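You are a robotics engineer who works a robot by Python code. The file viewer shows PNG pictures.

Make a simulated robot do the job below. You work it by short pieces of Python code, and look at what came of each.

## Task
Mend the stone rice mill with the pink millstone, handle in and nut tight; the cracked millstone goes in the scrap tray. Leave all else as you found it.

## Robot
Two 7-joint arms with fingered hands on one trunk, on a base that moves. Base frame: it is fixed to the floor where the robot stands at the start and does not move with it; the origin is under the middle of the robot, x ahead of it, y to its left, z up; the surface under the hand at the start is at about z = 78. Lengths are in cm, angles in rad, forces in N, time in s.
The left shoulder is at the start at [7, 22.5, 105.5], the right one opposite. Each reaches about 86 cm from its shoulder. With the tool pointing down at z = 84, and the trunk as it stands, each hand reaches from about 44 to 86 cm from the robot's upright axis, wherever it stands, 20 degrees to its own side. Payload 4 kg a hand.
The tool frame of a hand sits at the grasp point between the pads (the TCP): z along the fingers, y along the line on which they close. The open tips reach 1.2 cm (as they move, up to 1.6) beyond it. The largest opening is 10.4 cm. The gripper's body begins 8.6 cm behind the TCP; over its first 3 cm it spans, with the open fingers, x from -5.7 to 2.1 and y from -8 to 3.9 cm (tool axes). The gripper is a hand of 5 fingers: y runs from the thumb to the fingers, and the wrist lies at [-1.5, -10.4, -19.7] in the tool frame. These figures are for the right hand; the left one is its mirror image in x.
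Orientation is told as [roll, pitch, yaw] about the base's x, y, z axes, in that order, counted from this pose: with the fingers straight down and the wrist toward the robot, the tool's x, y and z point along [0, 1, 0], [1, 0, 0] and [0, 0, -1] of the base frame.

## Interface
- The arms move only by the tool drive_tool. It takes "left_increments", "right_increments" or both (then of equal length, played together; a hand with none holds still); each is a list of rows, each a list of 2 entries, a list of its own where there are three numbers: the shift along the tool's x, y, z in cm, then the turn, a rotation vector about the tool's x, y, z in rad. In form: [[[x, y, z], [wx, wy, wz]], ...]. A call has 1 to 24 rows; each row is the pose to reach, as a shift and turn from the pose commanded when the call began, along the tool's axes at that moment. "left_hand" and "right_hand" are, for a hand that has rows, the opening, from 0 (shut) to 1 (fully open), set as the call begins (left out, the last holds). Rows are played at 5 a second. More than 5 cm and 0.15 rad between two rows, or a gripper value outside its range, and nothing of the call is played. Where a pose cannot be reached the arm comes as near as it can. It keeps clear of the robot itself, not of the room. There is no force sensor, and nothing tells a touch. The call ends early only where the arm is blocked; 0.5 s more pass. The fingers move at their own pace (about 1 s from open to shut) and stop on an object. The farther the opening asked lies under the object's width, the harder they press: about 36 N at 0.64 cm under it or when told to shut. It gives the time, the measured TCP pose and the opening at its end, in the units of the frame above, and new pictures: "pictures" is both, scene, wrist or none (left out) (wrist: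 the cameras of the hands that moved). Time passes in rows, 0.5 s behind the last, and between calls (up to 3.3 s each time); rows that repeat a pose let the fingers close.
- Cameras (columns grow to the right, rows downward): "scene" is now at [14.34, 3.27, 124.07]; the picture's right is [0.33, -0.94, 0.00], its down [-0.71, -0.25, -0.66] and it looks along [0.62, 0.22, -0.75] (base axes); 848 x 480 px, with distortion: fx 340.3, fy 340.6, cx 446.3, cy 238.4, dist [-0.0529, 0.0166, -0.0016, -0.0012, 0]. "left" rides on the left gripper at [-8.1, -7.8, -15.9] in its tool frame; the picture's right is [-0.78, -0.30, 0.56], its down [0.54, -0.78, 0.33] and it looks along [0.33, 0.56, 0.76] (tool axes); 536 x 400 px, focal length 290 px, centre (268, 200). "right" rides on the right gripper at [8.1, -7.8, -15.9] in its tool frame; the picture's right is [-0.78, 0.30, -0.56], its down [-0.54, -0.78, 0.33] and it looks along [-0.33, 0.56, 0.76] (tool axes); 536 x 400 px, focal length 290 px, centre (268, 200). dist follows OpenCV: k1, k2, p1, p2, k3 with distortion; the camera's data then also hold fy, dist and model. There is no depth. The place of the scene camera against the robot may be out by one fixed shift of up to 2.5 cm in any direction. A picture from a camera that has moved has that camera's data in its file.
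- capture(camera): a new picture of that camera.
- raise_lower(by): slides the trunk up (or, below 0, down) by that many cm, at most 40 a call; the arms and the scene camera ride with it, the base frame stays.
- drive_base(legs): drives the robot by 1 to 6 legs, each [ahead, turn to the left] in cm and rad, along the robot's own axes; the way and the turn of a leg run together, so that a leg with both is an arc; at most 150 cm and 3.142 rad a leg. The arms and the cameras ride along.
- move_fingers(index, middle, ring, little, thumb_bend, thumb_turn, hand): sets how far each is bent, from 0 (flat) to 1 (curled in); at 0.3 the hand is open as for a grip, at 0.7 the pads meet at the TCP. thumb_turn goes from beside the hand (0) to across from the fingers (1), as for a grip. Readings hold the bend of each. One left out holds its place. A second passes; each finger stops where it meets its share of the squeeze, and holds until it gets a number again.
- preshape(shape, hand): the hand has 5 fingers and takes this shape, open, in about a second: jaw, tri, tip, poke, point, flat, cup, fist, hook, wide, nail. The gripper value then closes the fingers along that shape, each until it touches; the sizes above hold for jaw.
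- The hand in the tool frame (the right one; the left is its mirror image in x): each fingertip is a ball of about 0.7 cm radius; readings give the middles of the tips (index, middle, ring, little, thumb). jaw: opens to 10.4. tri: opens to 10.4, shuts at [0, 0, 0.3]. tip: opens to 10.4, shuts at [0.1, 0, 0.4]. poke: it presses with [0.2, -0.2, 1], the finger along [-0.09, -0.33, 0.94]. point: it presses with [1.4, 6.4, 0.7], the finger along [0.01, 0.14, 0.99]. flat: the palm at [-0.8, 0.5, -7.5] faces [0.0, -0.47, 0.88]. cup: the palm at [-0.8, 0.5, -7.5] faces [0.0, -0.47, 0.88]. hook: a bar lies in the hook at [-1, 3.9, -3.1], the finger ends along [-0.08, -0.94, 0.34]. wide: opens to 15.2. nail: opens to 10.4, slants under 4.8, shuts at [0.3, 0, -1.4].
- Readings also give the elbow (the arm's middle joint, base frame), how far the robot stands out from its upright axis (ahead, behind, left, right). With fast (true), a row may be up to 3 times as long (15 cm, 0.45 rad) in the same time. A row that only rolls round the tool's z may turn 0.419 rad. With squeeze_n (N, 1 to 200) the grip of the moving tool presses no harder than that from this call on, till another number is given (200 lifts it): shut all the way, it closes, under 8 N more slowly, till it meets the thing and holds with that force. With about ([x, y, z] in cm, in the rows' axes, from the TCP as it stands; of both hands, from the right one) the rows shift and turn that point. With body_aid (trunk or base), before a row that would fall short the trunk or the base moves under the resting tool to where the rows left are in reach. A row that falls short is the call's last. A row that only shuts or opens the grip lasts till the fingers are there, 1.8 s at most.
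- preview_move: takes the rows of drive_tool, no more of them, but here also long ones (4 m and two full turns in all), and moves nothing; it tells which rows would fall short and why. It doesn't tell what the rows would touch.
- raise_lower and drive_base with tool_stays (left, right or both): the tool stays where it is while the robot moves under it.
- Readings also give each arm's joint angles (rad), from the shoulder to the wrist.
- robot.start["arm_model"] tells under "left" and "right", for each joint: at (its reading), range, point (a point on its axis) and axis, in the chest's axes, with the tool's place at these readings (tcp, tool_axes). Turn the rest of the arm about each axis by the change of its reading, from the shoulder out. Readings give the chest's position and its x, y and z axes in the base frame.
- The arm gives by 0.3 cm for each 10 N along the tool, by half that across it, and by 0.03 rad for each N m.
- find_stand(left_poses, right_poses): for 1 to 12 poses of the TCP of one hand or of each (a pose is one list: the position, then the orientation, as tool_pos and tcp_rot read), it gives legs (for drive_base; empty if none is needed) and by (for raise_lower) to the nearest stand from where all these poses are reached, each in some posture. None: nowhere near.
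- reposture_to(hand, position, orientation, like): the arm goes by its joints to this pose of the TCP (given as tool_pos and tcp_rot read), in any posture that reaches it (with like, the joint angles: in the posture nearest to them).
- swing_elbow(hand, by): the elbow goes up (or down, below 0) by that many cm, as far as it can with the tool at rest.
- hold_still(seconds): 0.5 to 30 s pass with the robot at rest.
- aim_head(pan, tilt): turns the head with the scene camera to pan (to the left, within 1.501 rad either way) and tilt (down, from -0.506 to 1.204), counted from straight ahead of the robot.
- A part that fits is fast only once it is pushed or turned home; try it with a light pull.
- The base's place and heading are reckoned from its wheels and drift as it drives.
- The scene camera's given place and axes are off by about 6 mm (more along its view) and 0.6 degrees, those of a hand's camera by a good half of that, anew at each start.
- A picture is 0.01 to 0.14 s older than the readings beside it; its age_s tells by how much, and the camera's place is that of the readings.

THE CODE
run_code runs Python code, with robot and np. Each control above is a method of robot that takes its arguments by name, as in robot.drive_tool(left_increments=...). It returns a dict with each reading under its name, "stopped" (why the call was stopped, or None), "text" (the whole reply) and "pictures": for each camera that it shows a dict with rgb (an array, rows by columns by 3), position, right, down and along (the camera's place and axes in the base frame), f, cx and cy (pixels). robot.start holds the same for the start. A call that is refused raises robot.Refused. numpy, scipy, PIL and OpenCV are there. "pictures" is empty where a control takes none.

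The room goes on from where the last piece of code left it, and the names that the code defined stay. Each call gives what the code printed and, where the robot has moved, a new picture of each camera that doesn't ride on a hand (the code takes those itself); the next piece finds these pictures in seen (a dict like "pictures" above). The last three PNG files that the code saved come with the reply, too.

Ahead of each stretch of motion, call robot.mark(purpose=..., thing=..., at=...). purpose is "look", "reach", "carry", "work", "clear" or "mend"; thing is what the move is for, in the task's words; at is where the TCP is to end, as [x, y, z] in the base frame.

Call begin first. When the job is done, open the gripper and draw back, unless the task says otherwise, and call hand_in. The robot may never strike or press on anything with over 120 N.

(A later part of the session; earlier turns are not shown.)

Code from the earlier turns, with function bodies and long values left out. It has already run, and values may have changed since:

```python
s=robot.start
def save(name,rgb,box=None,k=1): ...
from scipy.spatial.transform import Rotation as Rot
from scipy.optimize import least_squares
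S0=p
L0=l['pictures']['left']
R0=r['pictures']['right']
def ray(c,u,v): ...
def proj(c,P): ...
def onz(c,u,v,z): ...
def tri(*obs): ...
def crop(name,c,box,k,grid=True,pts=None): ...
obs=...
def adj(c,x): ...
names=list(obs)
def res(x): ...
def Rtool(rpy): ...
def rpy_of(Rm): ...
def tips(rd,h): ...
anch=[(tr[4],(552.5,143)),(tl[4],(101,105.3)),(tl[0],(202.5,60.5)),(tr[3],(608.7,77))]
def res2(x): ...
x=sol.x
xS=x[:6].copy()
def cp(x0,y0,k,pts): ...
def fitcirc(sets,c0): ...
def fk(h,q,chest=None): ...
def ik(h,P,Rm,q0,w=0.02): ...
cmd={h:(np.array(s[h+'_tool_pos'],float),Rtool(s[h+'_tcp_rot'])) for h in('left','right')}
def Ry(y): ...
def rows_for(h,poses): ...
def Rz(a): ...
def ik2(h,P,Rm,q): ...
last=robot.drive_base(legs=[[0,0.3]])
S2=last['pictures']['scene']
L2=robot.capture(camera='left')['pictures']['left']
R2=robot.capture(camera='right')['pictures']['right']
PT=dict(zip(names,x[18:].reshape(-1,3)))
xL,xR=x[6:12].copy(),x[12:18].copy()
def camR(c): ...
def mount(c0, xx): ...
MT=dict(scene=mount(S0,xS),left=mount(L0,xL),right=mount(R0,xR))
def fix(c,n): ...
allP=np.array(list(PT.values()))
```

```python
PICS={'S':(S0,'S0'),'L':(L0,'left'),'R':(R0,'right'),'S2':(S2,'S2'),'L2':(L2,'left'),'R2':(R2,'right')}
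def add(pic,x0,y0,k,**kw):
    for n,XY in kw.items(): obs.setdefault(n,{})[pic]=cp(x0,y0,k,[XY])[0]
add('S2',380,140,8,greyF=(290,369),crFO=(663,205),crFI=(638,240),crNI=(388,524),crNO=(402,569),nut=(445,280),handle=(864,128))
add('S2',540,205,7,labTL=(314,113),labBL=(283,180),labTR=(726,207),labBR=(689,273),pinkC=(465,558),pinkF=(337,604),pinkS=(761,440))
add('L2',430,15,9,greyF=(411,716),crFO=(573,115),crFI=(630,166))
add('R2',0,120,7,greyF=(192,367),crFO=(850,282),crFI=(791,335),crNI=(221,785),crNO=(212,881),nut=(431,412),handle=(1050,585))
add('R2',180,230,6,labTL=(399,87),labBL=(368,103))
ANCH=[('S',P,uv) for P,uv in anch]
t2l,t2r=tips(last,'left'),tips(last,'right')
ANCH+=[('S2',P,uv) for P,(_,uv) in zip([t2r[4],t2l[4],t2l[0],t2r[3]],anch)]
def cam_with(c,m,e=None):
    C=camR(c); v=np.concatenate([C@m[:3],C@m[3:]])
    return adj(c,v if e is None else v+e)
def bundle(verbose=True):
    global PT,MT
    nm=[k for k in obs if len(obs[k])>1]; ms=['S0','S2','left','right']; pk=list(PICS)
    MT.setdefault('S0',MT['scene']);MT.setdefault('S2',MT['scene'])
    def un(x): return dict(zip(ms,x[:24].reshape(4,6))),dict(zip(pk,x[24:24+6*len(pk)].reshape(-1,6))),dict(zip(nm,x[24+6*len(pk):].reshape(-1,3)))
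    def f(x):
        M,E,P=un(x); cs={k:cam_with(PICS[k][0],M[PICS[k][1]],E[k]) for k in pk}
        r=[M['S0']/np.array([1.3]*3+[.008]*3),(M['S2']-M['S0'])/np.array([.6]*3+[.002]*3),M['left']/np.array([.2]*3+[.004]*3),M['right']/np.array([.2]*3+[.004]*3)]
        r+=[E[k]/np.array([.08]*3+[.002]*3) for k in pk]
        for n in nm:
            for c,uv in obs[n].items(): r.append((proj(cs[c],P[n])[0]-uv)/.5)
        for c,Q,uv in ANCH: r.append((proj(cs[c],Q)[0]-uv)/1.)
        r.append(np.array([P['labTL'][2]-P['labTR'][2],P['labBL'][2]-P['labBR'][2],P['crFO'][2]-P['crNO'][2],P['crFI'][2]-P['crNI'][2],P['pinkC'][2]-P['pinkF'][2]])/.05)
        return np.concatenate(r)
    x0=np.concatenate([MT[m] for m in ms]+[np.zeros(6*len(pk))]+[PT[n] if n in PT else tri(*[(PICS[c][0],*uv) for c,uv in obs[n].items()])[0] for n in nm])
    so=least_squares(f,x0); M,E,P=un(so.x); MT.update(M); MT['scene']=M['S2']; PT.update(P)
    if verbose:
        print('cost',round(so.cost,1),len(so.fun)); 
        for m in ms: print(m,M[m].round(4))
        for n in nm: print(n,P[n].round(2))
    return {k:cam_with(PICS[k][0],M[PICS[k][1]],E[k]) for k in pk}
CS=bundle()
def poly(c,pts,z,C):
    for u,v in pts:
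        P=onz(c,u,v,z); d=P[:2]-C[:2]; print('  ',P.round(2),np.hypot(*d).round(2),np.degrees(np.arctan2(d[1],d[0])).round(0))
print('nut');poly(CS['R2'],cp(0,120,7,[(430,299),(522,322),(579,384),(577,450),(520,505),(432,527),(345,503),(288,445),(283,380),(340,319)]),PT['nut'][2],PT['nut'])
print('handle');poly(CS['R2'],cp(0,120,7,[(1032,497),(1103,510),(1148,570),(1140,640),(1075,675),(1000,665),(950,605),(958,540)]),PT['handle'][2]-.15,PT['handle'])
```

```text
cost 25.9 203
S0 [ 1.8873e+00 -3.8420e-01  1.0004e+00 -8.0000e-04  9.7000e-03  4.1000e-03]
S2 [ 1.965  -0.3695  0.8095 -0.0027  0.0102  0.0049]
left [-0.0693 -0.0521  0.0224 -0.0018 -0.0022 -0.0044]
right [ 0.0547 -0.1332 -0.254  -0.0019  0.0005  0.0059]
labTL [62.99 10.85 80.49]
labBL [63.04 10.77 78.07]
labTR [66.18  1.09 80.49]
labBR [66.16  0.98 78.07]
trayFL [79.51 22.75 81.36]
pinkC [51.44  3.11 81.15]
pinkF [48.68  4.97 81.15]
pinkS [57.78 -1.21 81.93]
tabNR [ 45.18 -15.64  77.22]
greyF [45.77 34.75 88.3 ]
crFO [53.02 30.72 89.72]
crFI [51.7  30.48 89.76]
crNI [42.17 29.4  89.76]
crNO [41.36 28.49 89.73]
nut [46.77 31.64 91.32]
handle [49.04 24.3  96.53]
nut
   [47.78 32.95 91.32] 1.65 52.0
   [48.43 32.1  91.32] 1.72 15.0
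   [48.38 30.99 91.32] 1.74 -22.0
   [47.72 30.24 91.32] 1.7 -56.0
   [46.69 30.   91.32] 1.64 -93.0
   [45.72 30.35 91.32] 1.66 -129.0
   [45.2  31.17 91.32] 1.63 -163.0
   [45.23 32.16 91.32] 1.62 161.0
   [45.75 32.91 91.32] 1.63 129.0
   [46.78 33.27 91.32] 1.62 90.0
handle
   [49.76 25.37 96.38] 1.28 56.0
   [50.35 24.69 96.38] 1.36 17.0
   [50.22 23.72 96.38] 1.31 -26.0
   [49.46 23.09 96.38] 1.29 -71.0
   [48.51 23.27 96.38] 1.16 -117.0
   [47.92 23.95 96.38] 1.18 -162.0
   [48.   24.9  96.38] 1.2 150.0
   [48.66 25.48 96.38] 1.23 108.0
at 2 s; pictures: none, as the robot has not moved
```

```python
from scipy.spatial.transform import Slerp
from scipy.ndimage import gaussian_filter1d
def sync(h=None):
    for k in([h] if h else('left','right')): cmd[k]=(np.array(last[k+'_tool_pos'],float),Rtool(last[k+'_tcp_rot']))
def path(h,wps,v=3.5,w=0.13,blend=0.0,n=None,ease=True):
    W=[cmd[h]]+[(np.array(P,float),Rm) for P,Rm in wps]
    Ps=[];Qs=[]
    for (P0,Ra),(P1,Rb) in zip(W[:-1],W[1:]):
        d=max(np.linalg.norm(P1-P0)/v,np.linalg.norm(Rot.from_matrix(Ra.T@Rb).as_rotvec())/w); m=max(2,int(d*40))
        t=np.arange(m)/m; Ps+=list(P0+np.outer(t,P1-P0)); Qs+=list(Slerp([0,1],Rot.from_matrix([Ra,Rb]))(t).as_quat())
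    Ps.append(W[-1][0]);Qs.append(Rot.from_matrix(W[-1][1]).as_quat());Ps=np.array(Ps);Qs=np.array(Qs)
    for i in range(1,len(Qs)):
        if Qs[i]@Qs[i-1]<0: Qs[i]*=-1
    if blend>0:
        k=min(int(blend*40*3),len(Ps)-1)
        def sm(A): 
            E=np.concatenate([2*A[0]-A[k:0:-1],A,2*A[-1]-A[-2:-k-2:-1]]); return gaussian_filter1d(E,k/3,axis=0,truncate=3)[k:k+len(A)]
        Ps=sm(Ps);Qs=sm(Qs)
    Rs=Rot.from_quat(Qs)
    ds=np.maximum(np.linalg.norm(np.diff(Ps,axis=0),axis=1)/v,(Rs[:-1].inv()*Rs[1:]).magnitude()/w); S=np.concatenate([[0],np.cumsum(ds)])
    if n is None: n=max(1,int(np.ceil(S[-1]+(1.0 if ease and S[-1]>1 else 0))))
    vel=np.ones(n)
    if ease and n>2: vel[0]=.55; vel[-1]=.45
    u=np.cumsum(vel)/vel.sum()*S[-1]
    idx=np.minimum(np.searchsorted(S,u),len(S)-1); out=[(Ps[i],Rs[i].as_matrix()) for i in idx]; out[-1]=W[-1]
    return out
def play(L=None,R=None,lg=None,rg=None,pics=None,quiet=False,**kw):
    global last
    if L is not None and R is not None:
        n=max(len(L),len(R)); L=L+[L[-1]]*(n-len(L)); R=R+[R[-1]]*(n-len(R))
    n=len(L if L is not None else R)
    for i in range(0,n,24):
        a=dict(kw)
        if L is not None:
            a['left_increments']=rows_for('left',L[i:i+24])
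            if lg is not None: a['left_hand']=lg
        if R is not None:
            a['right_increments']=rows_for('right',R[i:i+24])
            if rg is not None: a['right_hand']=rg
        last=robot.drive_tool(**a)
        if last['stopped']:
            print('STOPPED',last['stopped']); sync(); break
        if L is not None: cmd['left']=L[i:i+24][-1]
        if R is not None: cmd['right']=R[i:i+24][-1]
    for h,X in(('left',L),('right',R)):
        if X is not None and not quiet: show(h,X[-1])
    return not last['stopped']
def show(h,T=None):
    T=T or cmd[h]
    print(h,'t',last['clock'],'pos',last[h+'_tool_pos'],'err',(np.array(last[h+'_tool_pos'])-T[0]).round(2),'rot',last[h+'_tcp_rot'],'rerr',Rot.from_matrix(Rtool(last[h+'_tcp_rot'])@T[1].T).as_rotvec().round(3),'w',last[h+'_grip_width'],'q',np.round(last[h+'_joint angles'],2))
    print('   tips',last[h+'_fingertips'],'bend',last[h+'_bend'])
def cap(n): return fix(robot.capture(camera=n)['pictures'][n],n)
def prev(h,poses): print(robot.preview_move(**{h+'_increments':rows_for(h,poses[:24])})['text'])
sync(); cmd['right']=(cmd['right'][0],Ry(.3005)); cmd['left']=(cmd['left'][0],Ry(.3))
H=PT['handle'].copy(); yH=0.70
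Pg=np.array([H[0],H[1],99.0])+Ry(yH)@np.array([0.15,0,0])
robot.mark(purpose='reach',thing='handle',at=[float(Pg[0]),float(Pg[1]),94.4])
last=robot.preshape(shape='tri',hand='right'); show('right')
play(R=path('right',[(Pg,Ry(yH))],v=3),rg=0.52)
R3=cap('right'); crop('r.png',R3,(0,0,536,400),2,pts=proj(R3,np.array([H,PT['nut']]+list(tips(last,'right')))))
```

```text
right t 2.6 pos [48.23, 16.08, 106.23] err [ 0.04 -0.04  0.  ] rot [0.001, 0.0, 0.301] rerr [0.001 0.    0.   ] w 10.22 q [ 1.84  0.27 -1.24  1.72 -1.91  1.84 -1.8 ]
   tips [[0.8, 5.74, 0.26], [-0.87, 5.88, 0.45], [-2.57, -0.75, -5.32], [-3.69, -0.94, -5.57], [0.05, -6.03, 0.16]] bend [0.31, 0.3, 0.93, 0.92, 0.3, 0.97]
right t 4.1 pos [48.88, 24.26, 98.92] err [-0.07 -0.16 -0.08] rot [-0.006, 0.002, 0.699] rerr [-0.006 -0.002 -0.001] w 5.3 q [ 1.73  0.18 -1.36  1.59 -1.96  1.47 -2.13]
   tips [[0.78, 3.39, 0.42], [-0.82, 3.37, 0.35], [-2.51, -0.75, -5.46], [-3.61, -0.77, -6.12], [0.04, -3.49, 0.28]] bend [0.49, 0.5, 0.95, 0.96, 0.5, 1.0]
at 4 s; pictures: scene, r.png
```

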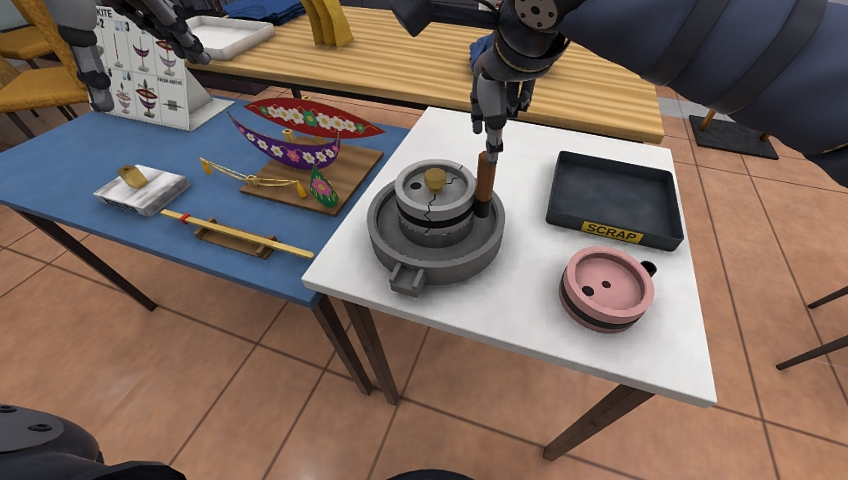

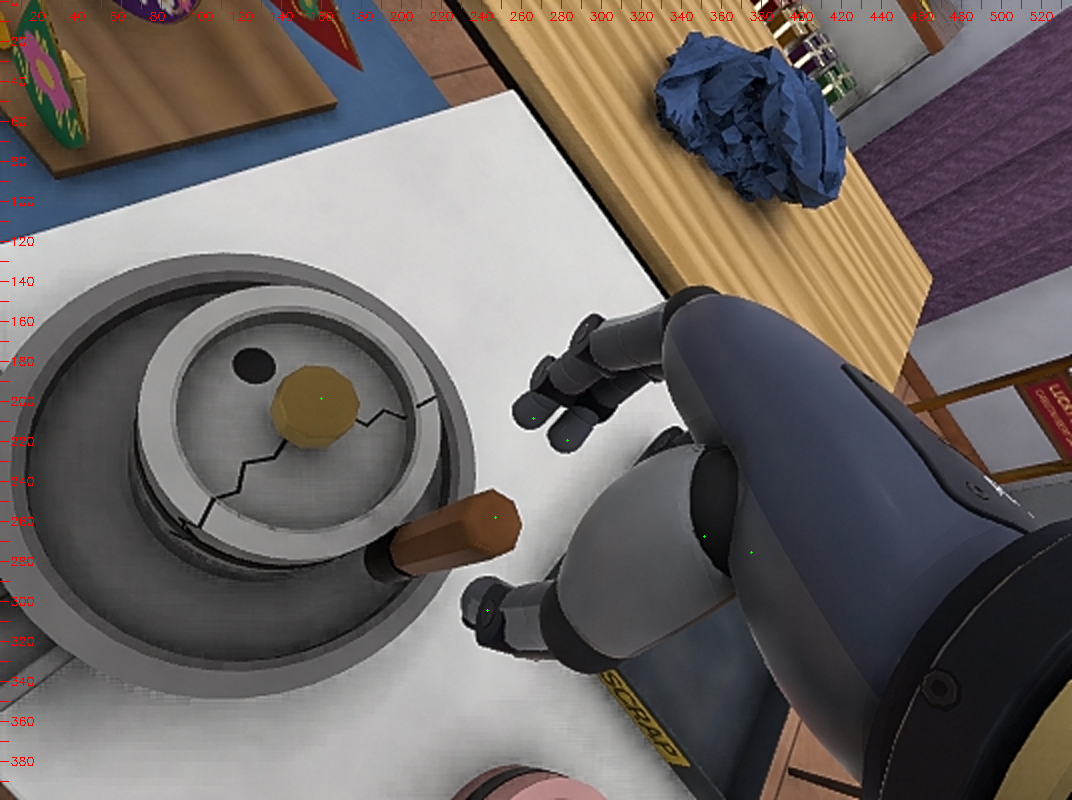

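```python
R3raw=robot.capture(camera='right')['pictures']['right']; R3=fix(R3raw,'right'); rd3=dict(last)
crop('r.png',R3,(105,160,305,330),6,pts=proj(R3,np.array(list(PT.values())+list(tips(last,'right')))))
S3=fix(seen['scene'],'scene'); crop('a.png',S3,(455,80,545,225),7,pts=proj(S3,np.array(list(PT.values())+list(tips(last,'right')))))
```

```text
at 4 s; pictures: r.png, a.png
```

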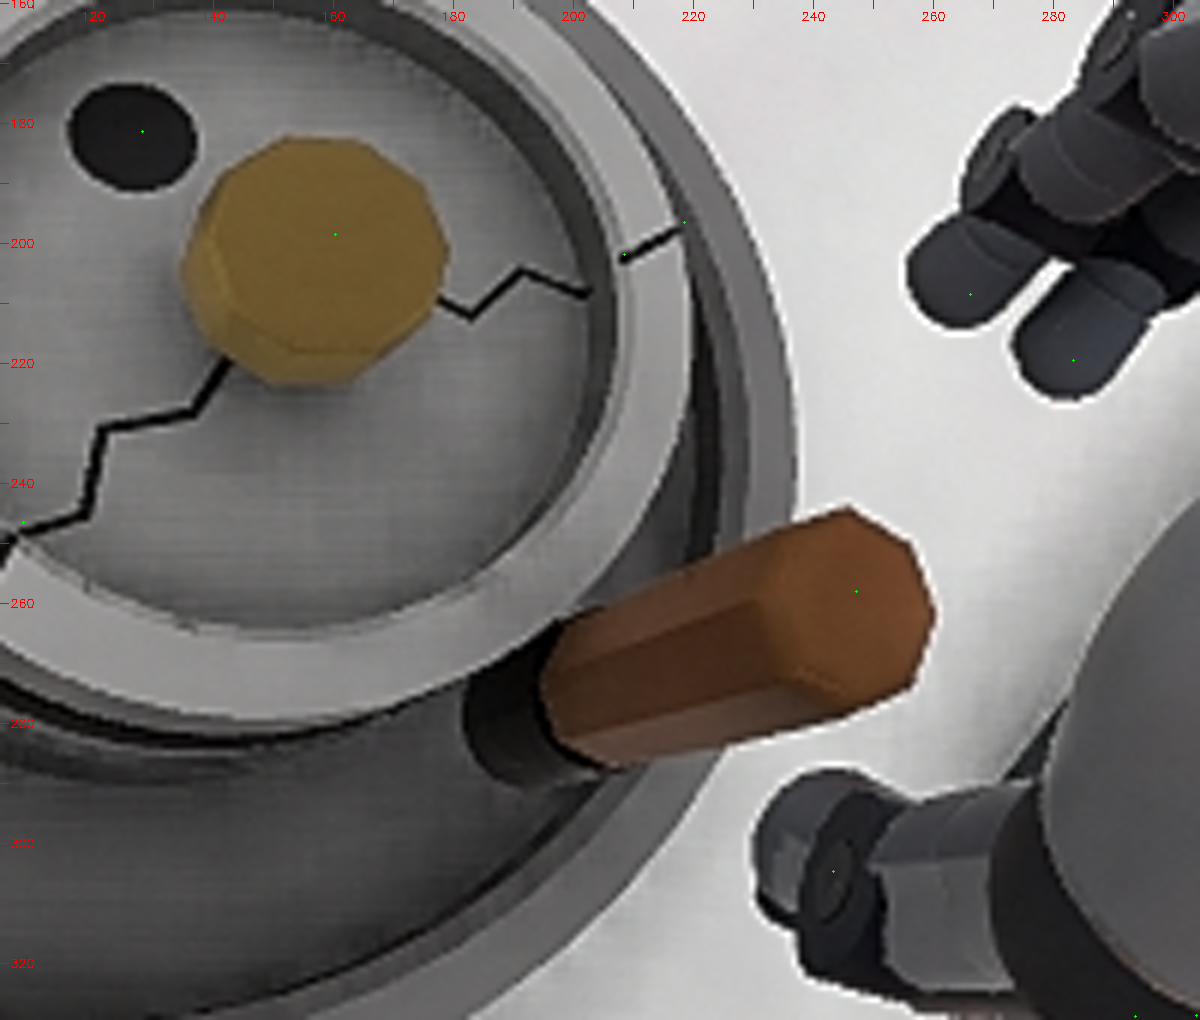

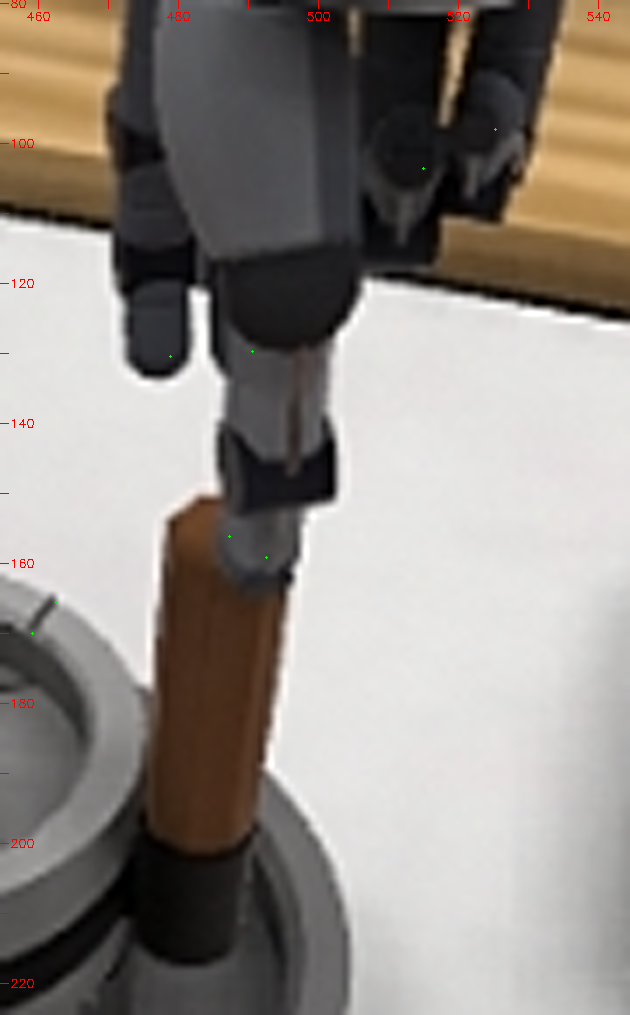

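```python
NOM={}
for h,c in(('left',L0),('right',R0)):
    Rt=Rtool(s[h+'_tcp_rot']); NOM[h]=(Rt.T@(np.array(c['position'])-s[h+'_tool_pos']),Rt.T@camR(c)); print(h,NOM[h][0].round(2))
def toolof(craw,h):
    t,C=NOM[h]; Rt=Rot.from_matrix(camR(craw)@C.T).as_matrix(); return np.array(craw['position'])-Rt@t,Rt
Pt,Rt=toolof(R3raw,'right'); print(Pt.round(2),rpy_of(Rt).round(4),cmd['right'][0])
PICS['R3']=(R3raw,'right')
add('R3',105,160,6,greyF=(133,137),crFO=(682,229),crFI=(622,259),crNI=(14,536),nut=(328,244),handle=(847,606))
tp=Pt+np.array(last['right_fingertips'])@Rt.T
print(proj(R3,tp[[0,1,4]]),cp(105,160,6,[(960,273),(1066,345)]))
print(proj(S3,tp),cp(455,80,7,[(157,347),(255,552),(405,150),(485,115)]))
ANCH+= [('R3',tp[0],cp(105,160,6,[(961,273)])[0]),('R3',tp[1],cp(105,160,6,[(1066,345)])[0]),('S2',tp[0],cp(455,80,7,[(157,347)])[0]),('S2',tp[4],cp(455,80,7,[(255,552)])[0])]
CS=bundle()
print(proj(CS['R3'],tp[[0,1,4]]),proj(CS['R3'],PT['handle']),obs['handle'])
```

```text
left [ -8.12  -7.65 -15.96]
right [  8.05  -7.81 -15.83]
[48.89 24.24 98.84] [-0.0038  0.0013  0.6994] [48.94544514 24.41969746 99.        ]
[[265.85809081 209.10008418]
 [282.96007846 220.11665525]
 [243.08807847 305.08689098]] [(264.5, 205.0), (282.16666666666663, 217.0)]
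[[479.03140849 130.95032411]
 [490.63681709 130.17463002]
 [515.24230161 104.31195732]
 [525.4356193   98.76147141]
 [492.69637731 159.75672333]] [(476.92857142857144, 129.07142857142856), (490.92857142857144, 158.35714285714286), (512.3571428571429, 100.92857142857143), (523.7857142857143, 95.92857142857143)]
cost 37.1 229
S0 [ 1.8886e+00 -4.0520e-01  9.6430e-01 -1.8000e-03  1.0300e-02  4.1000e-03]
S2 [ 2.0304 -0.3517  0.7479 -0.0036  0.0106  0.005 ]
left [ 0.1866 -0.0979 -0.1413 -0.0012  0.001  -0.0039]
right [ 0.1313  0.0635 -0.3638 -0.0048 -0.0009  0.0053]
labTL [62.35 10.67 81.03]
labBL [62.4  10.59 78.66]
labTR [65.5   1.04 81.03]
labBR [65.47  0.93 78.66]
trayFL [78.65 22.39 81.87]
pinkC [50.98  3.03 81.66]
pinkF [48.25  4.87 81.66]
pinkS [57.23 -1.24 82.43]
tabNR [ 44.77 -15.48  77.83]
greyF [45.41 34.33 88.68]
crFO [52.58 30.33 90.1 ]
crFI [51.29 30.1  90.14]
crNI [41.85 29.03 90.14]
crNO [41.05 28.14 90.11]
nut [46.4  31.25 91.68]
handle [48.64 24.   96.82]
[[265.1895127  206.20625893]
 [282.23437177 217.21581354]
 [242.32825227 301.06658766]] [[246.07109011 260.25835403]] {'S': (366.5, 156.2), 'L': (459.9, 103.1), 'S2': (487.5, 155.5), 'R2': (149.5, 203.07142857142856), 'R3': (245.66666666666666, 260.5)}
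at 4 s; pictures: none, as the robot has not moved
```

```python
Pg=np.array([48.75,24.18,94.6])
play(R=path('right',[(Pg,Ry(yH))],v=2))
play(R=[cmd['right']],rg=0.0)
R4raw=robot.capture(camera='right')['pictures']['right'];R4=fix(R4raw,'right'); print(toolof(R4raw,'right')[0].round(2))
crop('r.png',R4,(105,160,345,360),5,pts=proj(R4,np.array(list(PT.values())+list(tips(last,'right')))))
print(tips(last,'right').round(2))
```

```text
right t 5.3 pos [48.83, 24.03, 94.51] err [ 0.08 -0.15 -0.09] rot [-0.003, 0.001, 0.697] rerr [-0.003 -0.001 -0.003] w 5.27 q [ 1.67  0.2  -1.41  1.65 -2.02  1.42 -2.08]
   tips [[0.78, 3.39, 0.42], [-0.82, 3.37, 0.35], [-2.51, -0.75, -5.46], [-3.61, -0.77, -6.12], [0.04, -3.49, 0.28]] bend [0.49, 0.5, 0.95, 0.96, 0.51, 1.0]
right t 7.2 pos [48.84, 24.05, 94.52] err [ 0.09 -0.13 -0.08] rot [-0.003, 0.001, 0.697] rerr [-0.003 -0.001 -0.003] w 2.07 q [ 1.67  0.2  -1.41  1.65 -2.02  1.42 -2.08]
   tips [[0.87, 1.48, 0.26], [-0.96, 1.84, 0.32], [-2.56, -0.64, -5.69], [-3.68, -0.75, -6.23], [0.03, -1.6, 0.23]] bend [0.64, 0.62, 0.96, 0.97, 0.62, 1.0]
[48.87 24.27 94.55]
[[ 49.42  25.67  94.26]
 [ 50.87  24.49  94.2 ]
 [ 49.99  21.69 100.22]
 [ 50.62  20.77 100.76]
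 [ 47.59  23.05  94.29]]
at 7 s; pictures: scene, r.png
```

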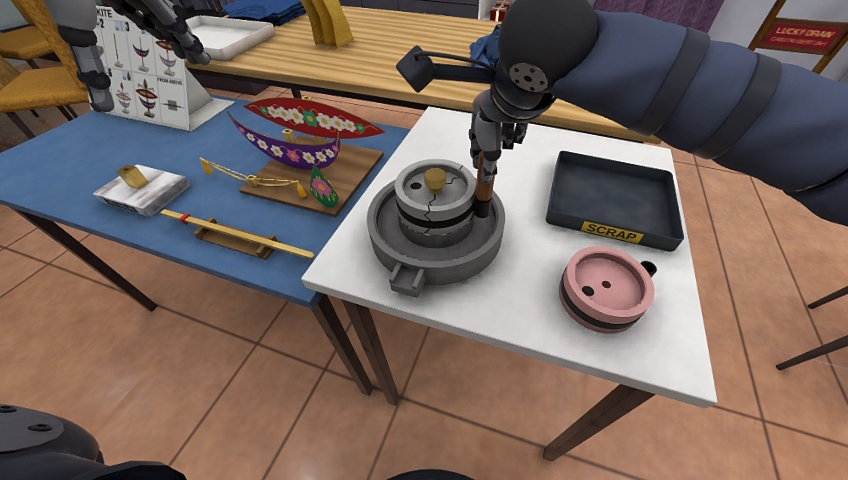

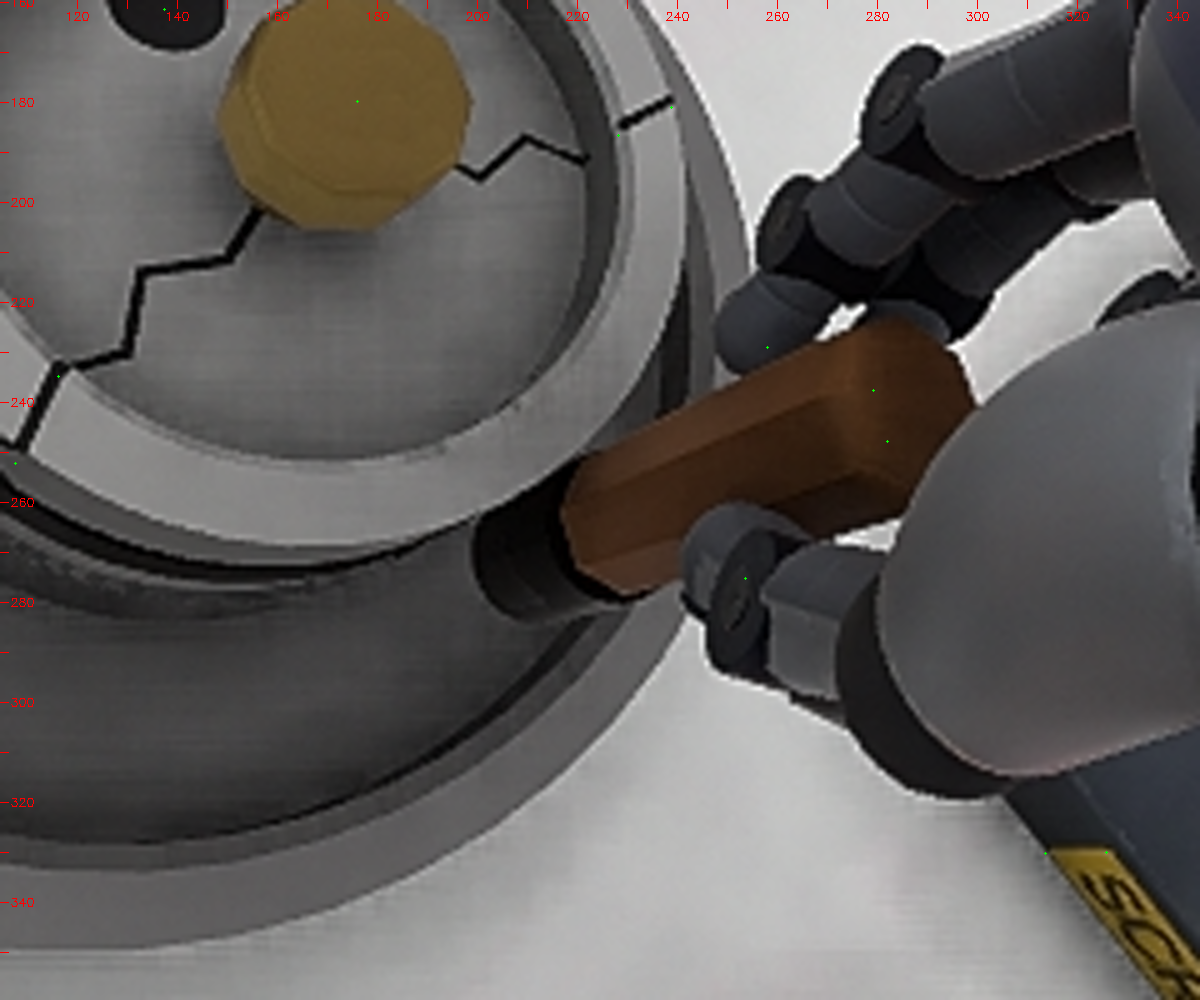

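```python
robot.mark(purpose='work',thing='handle',at=[48.75,24.18,99.6])
Hgrip=cmd['right'][0].copy()
play(R=path('right',[(Hgrip+[0,0,1.4],Ry(yH))],v=0.5,ease=False))
R5raw=robot.capture(camera='right')['pictures']['right'];R5=fix(R5raw,'right'); print(toolof(R5raw,'right')[0].round(2))
crop('r.png',R5,(105,160,345,360),5,pts=proj(R5,np.array(list(PT.values()))))
crop('a.png',cap('scene'),(380,110,540,250),6)
```

```text
right t 8.3 pos [48.83, 24.14, 95.94] err [ 0.08 -0.04 -0.06] rot [-0.003, 0.001, 0.697] rerr [-0.003 -0.001 -0.003] w 1.8 q [ 1.69  0.19 -1.4   1.64 -2.    1.44 -2.09]
   tips [[0.85, 1.49, 0.35], [-0.99, 1.68, 0.34], [-2.51, -0.54, -6.41], [-3.68, -0.58, -7.04], [0.04, -1.5, 0.16]] bend [0.64, 0.63, 1.0, 1.0, 0.63, 1.0]
[48.89 24.32 95.88]
at 8 s; pictures: scene, r.png, a.png
```

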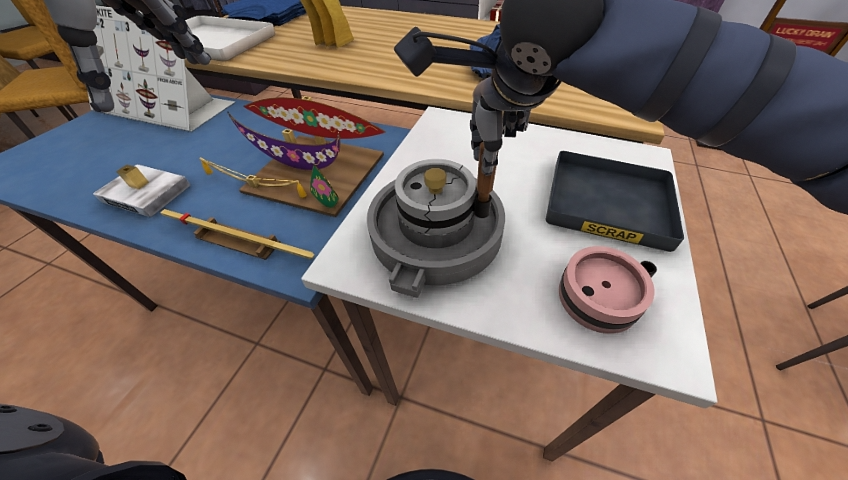

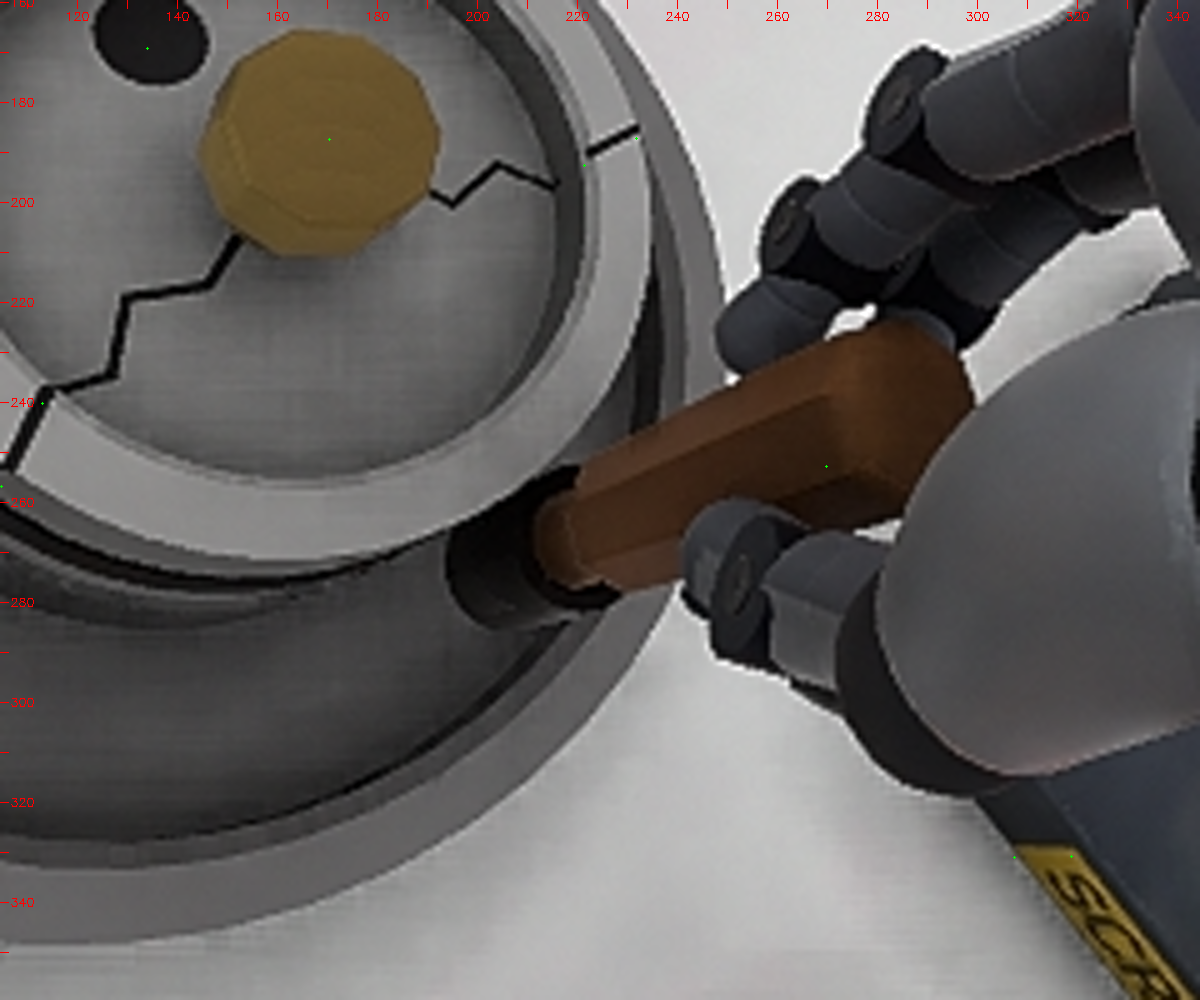

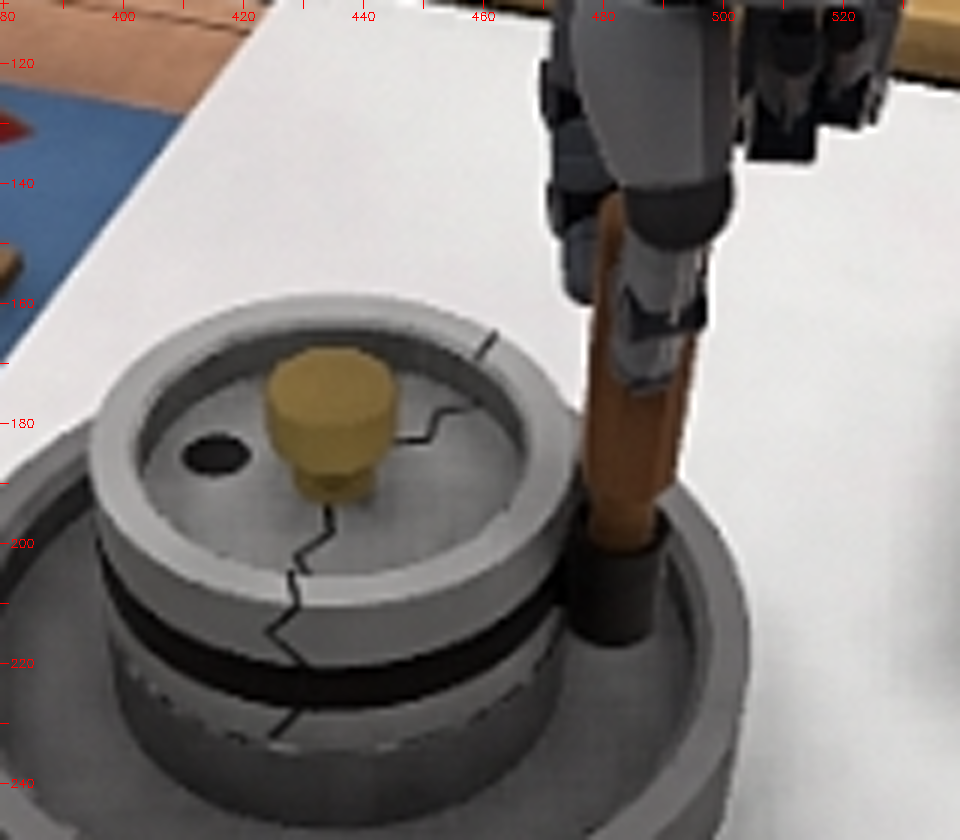

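```python
T=np.array([57.4,-1.17,91.8])
robot.mark(purpose='carry',thing='handle',at=[57.4,-1.17,87.6])
Rr=path('right',[(Hgrip+[0,0,4.2],Ry(yH))],v=1.4,ease=False)
c0=cmd['right']; cmd['right']=Rr[-1]
Rr+=path('right',[(Hgrip+[0.3,-1,6],Ry(yH)),(T+[-.5,1.5,4],Ry(yH)),(T,Ry(yH))],v=4,blend=.5); cmd['right']=c0
play(R=Rr)
R6raw=robot.capture(camera='right')['pictures']['right'];R6=fix(R6raw,'right'); print(toolof(R6raw,'right')[0].round(2))
crop('r.png',R6,(65,160,345,380),4,pts=proj(R6,np.array(list(PT.values()))))
S6=cap('scene');crop('a.png',S6,(580,170,720,320),7)
```

```text
right t 11.0 pos [57.44, -1.28, 91.64] err [ 0.04 -0.11 -0.16] rot [-0.003, 0.001, 0.699] rerr [-0.003 -0.001 -0.001] w 1.76 q [ 1.52  0.96 -1.31  1.96 -1.89  1.25 -2.51]
   tips [[0.91, 1.38, 0.25], [-0.7, 1.77, 0.25], [-2.48, -0.38, -6.56], [-3.7, -0.54, -7.07], [-0.01, -1.57, 0.28]] bend [0.65, 0.62, 1.0, 1.0, 0.63, 1.0]
[57.46 -1.04 91.69]
at 11 s; pictures: scene, r.png, a.png
```

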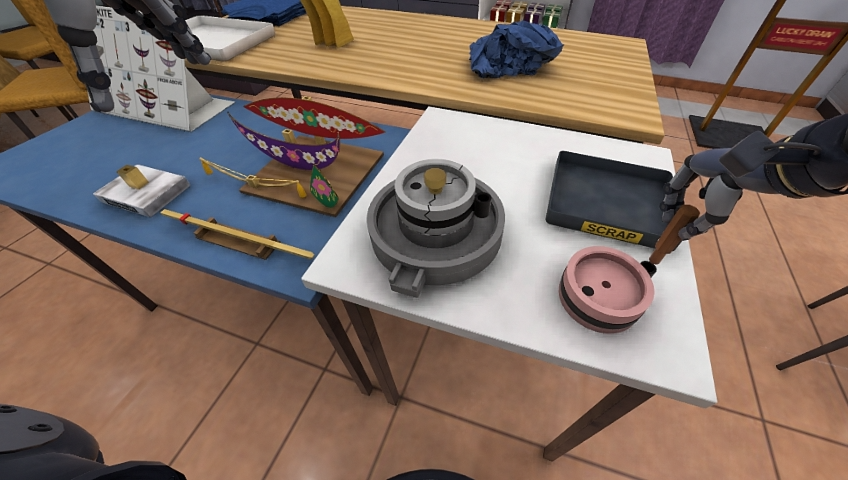

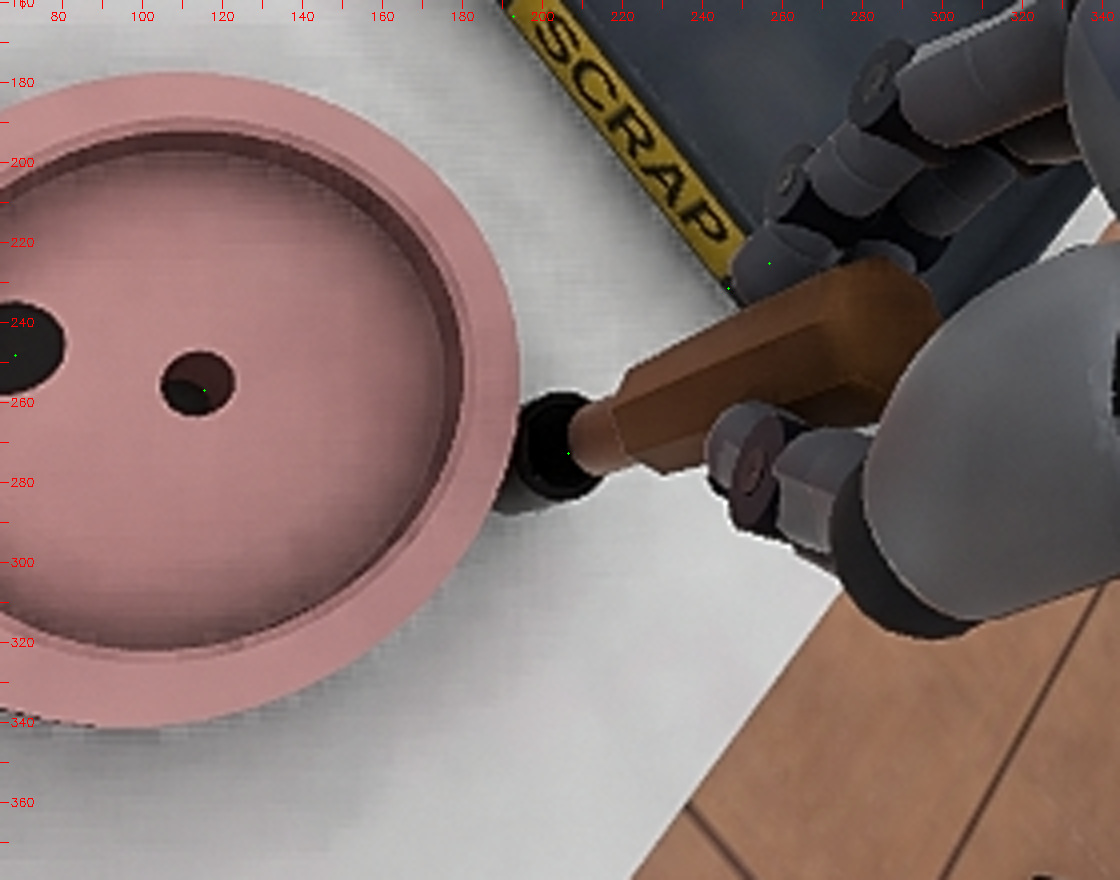

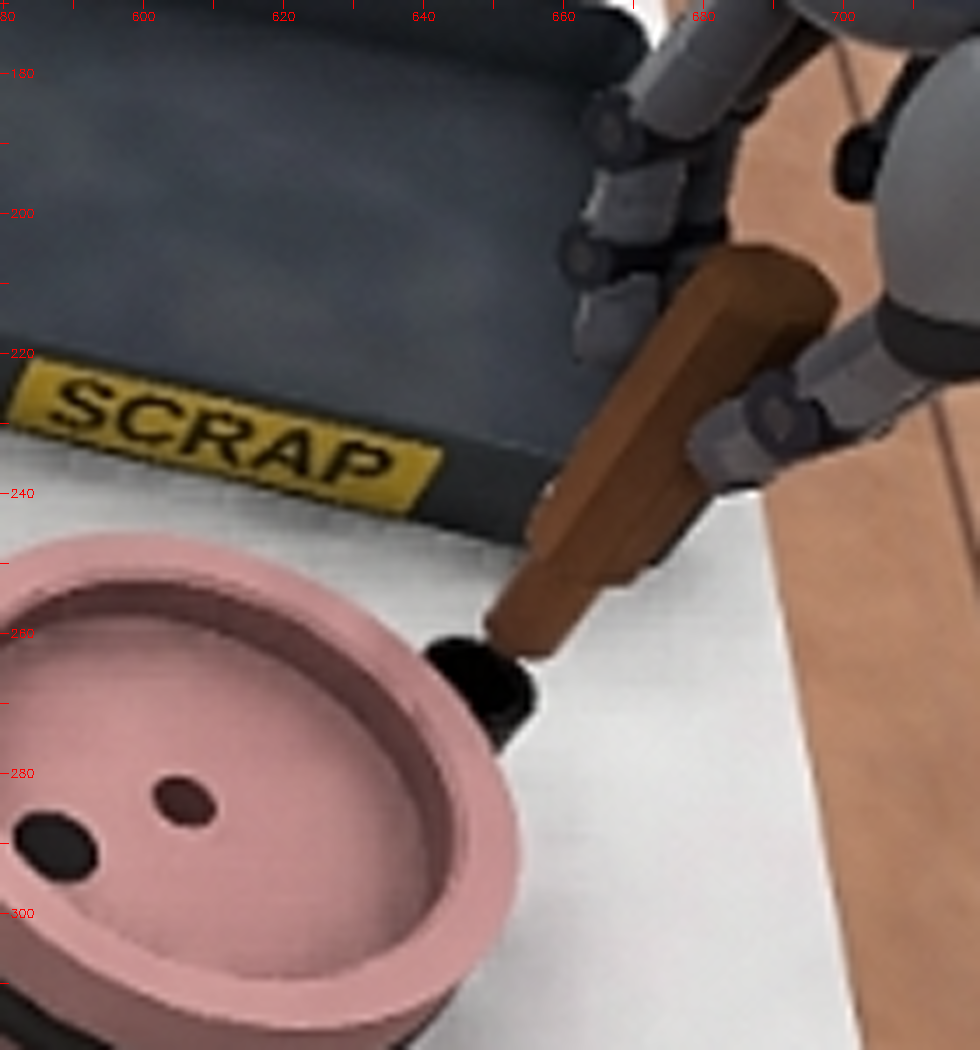

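```python
def gam(c,g=0.5):
    c=dict(c); c['rgb']=(255*(np.asarray(c['rgb'])/255.)**g).astype(np.uint8); return c
def avg(n,k=4):
    cs=[robot.capture(camera=n)['pictures'][n] for _ in range(k)]; c=dict(cs[0]); c['rgb']=np.mean([q['rgb'] for q in cs],0).astype(np.uint8); return c
R6raw=avg('right');R6=fix(R6raw,'right');S6=fix(avg('scene'),'scene')
crop('r.png',gam(R6),(180,240,250,295),14); crop('a.png',gam(S6),(630,232,685,285),16)
```

```text
at 11 s; pictures: r.png, a.png
```

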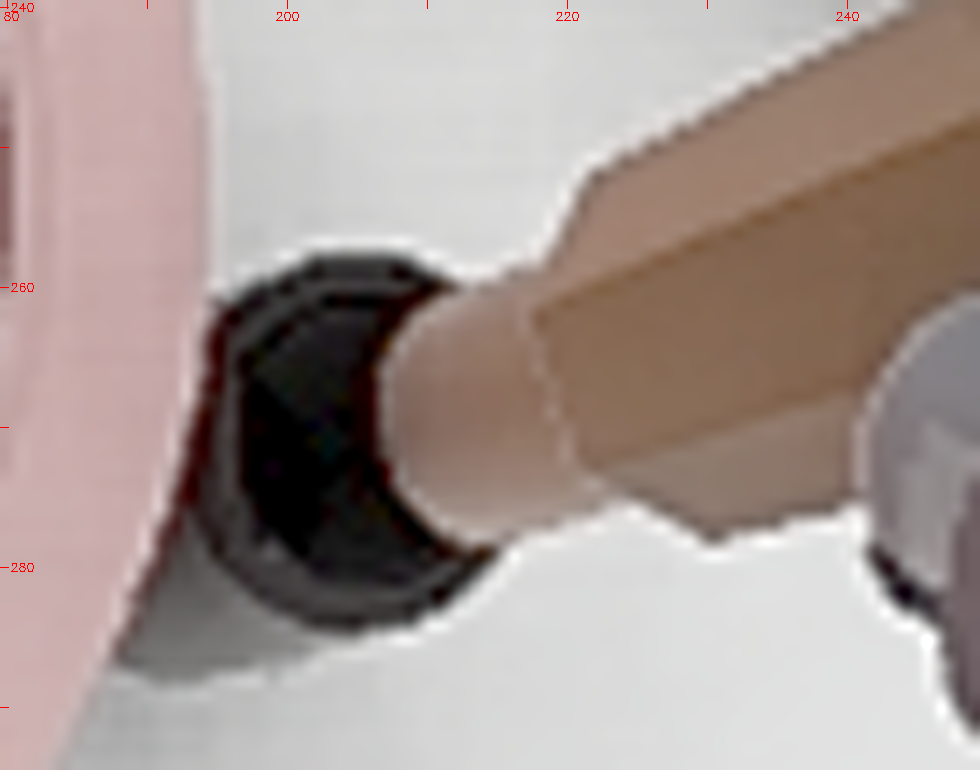

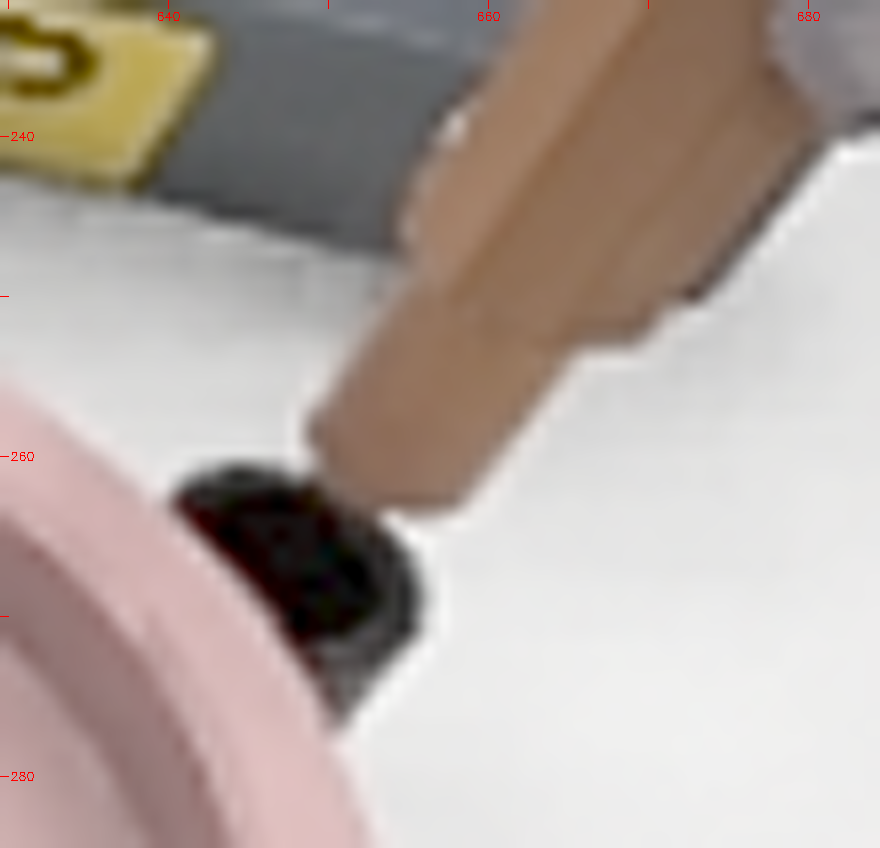

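```python
def t2(a,b): return tri((R6,*cp(180,240,14,[a])[0]),(S6,*cp(630,232,16,[b])[0]))
so_=t2((355,442),(295,555)); pg=t2((497,417),(392,447)); sh=t2((700,358),(545,245))
print(so_,pg,sh, (so_[0]-pg[0]).round(2))
for Z in(so_[0],):
    print(proj(R6,[pg[0],pg[0]-[0,0,1.6],pg[0]+[0,0,2.5],pg[0]+[0,0,9.5]]))
crop('r.png',gam(R6,.7),(180,210,320,295),8,pts=proj(R6,np.array([pg[0]+[0,0,k] for k in np.arange(-2,10,.5)]+[so_[0]+[0,0,k] for k in np.arange(-3,0.1,.5)])))
crop('a.png',gam(S6,.7),(630,195,710,285),10,pts=proj(S6,np.array([pg[0]+[0,0,k] for k in np.arange(-2,10,.5)]+[so_[0]])))
```

```text
(array([56.87, -1.03, 83.04]), [0.02, 0.02]) (array([57.11, -1.19, 84.56]), [0.01, 0.01]) (array([56.88, -1.19, 87.67]), [0.03, 0.03]) [-0.24  0.16 -1.52]
[[215.01003863 269.38576037]
 [207.57130238 272.0117022 ]
 [228.23307087 264.71790925]
 [280.69535032 246.19824556]]
at 11 s; pictures: r.png, a.png
```

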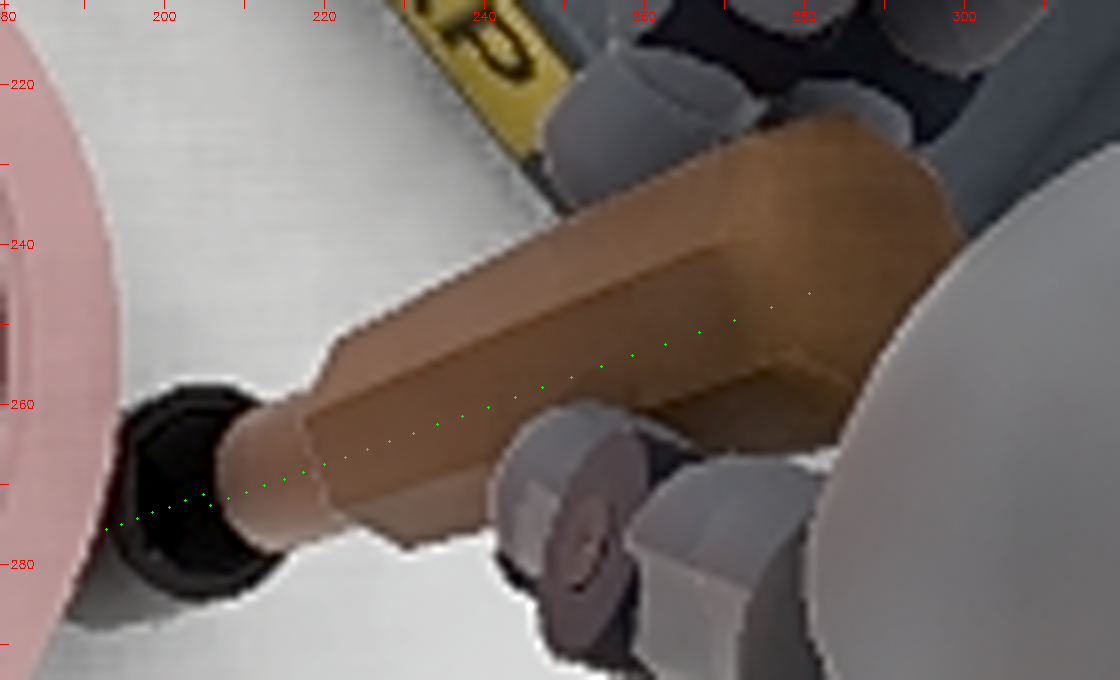

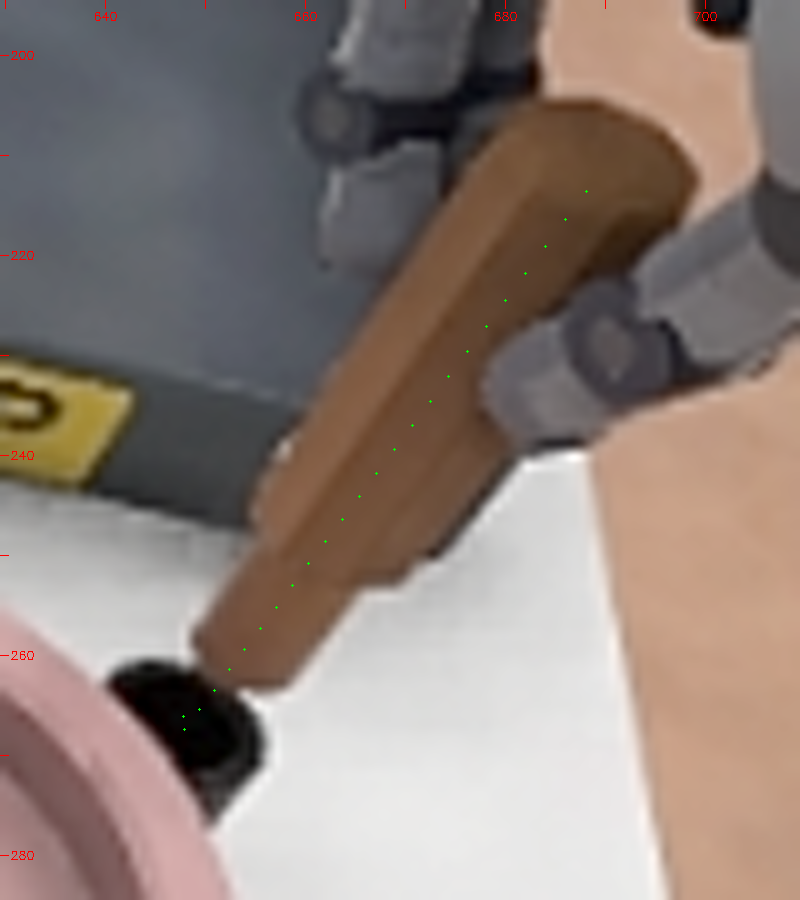

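```python
T=np.array([57.2,-1.02,91.8])
play(R=path('right',[(T+[0,0,-.8],Ry(yH)),(T+[0,0,-2.3],Ry(yH))],v=.8,ease=False))
R7raw=avg('right');R7=fix(R7raw,'right');S7=fix(avg('scene'),'scene'); print(toolof(R7raw,'right')[0].round(2))
crop('r.png',gam(R7,.6),(160,210,320,305),7); crop('a.png',gam(S7,.6),(550,195,710,345),6)
```

```text
right t 11.9 pos [57.23, -1.05, 89.45] err [ 0.03 -0.03 -0.05] rot [-0.003, 0.001, 0.698] rerr [-0.003 -0.001 -0.002] w 1.76 q [ 1.48  0.96 -1.33  1.98 -1.94  1.22 -2.48]
   tips [[0.9, 1.5, 0.24], [-0.7, 1.77, 0.25], [-2.48, -0.38, -6.56], [-3.7, -0.54, -7.07], [-0.01, -1.57, 0.28]] bend [0.65, 0.63, 1.0, 1.0, 0.63, 1.0]
[57.21 -0.92 89.52]
at 12 s; pictures: scene, r.png, a.png
```

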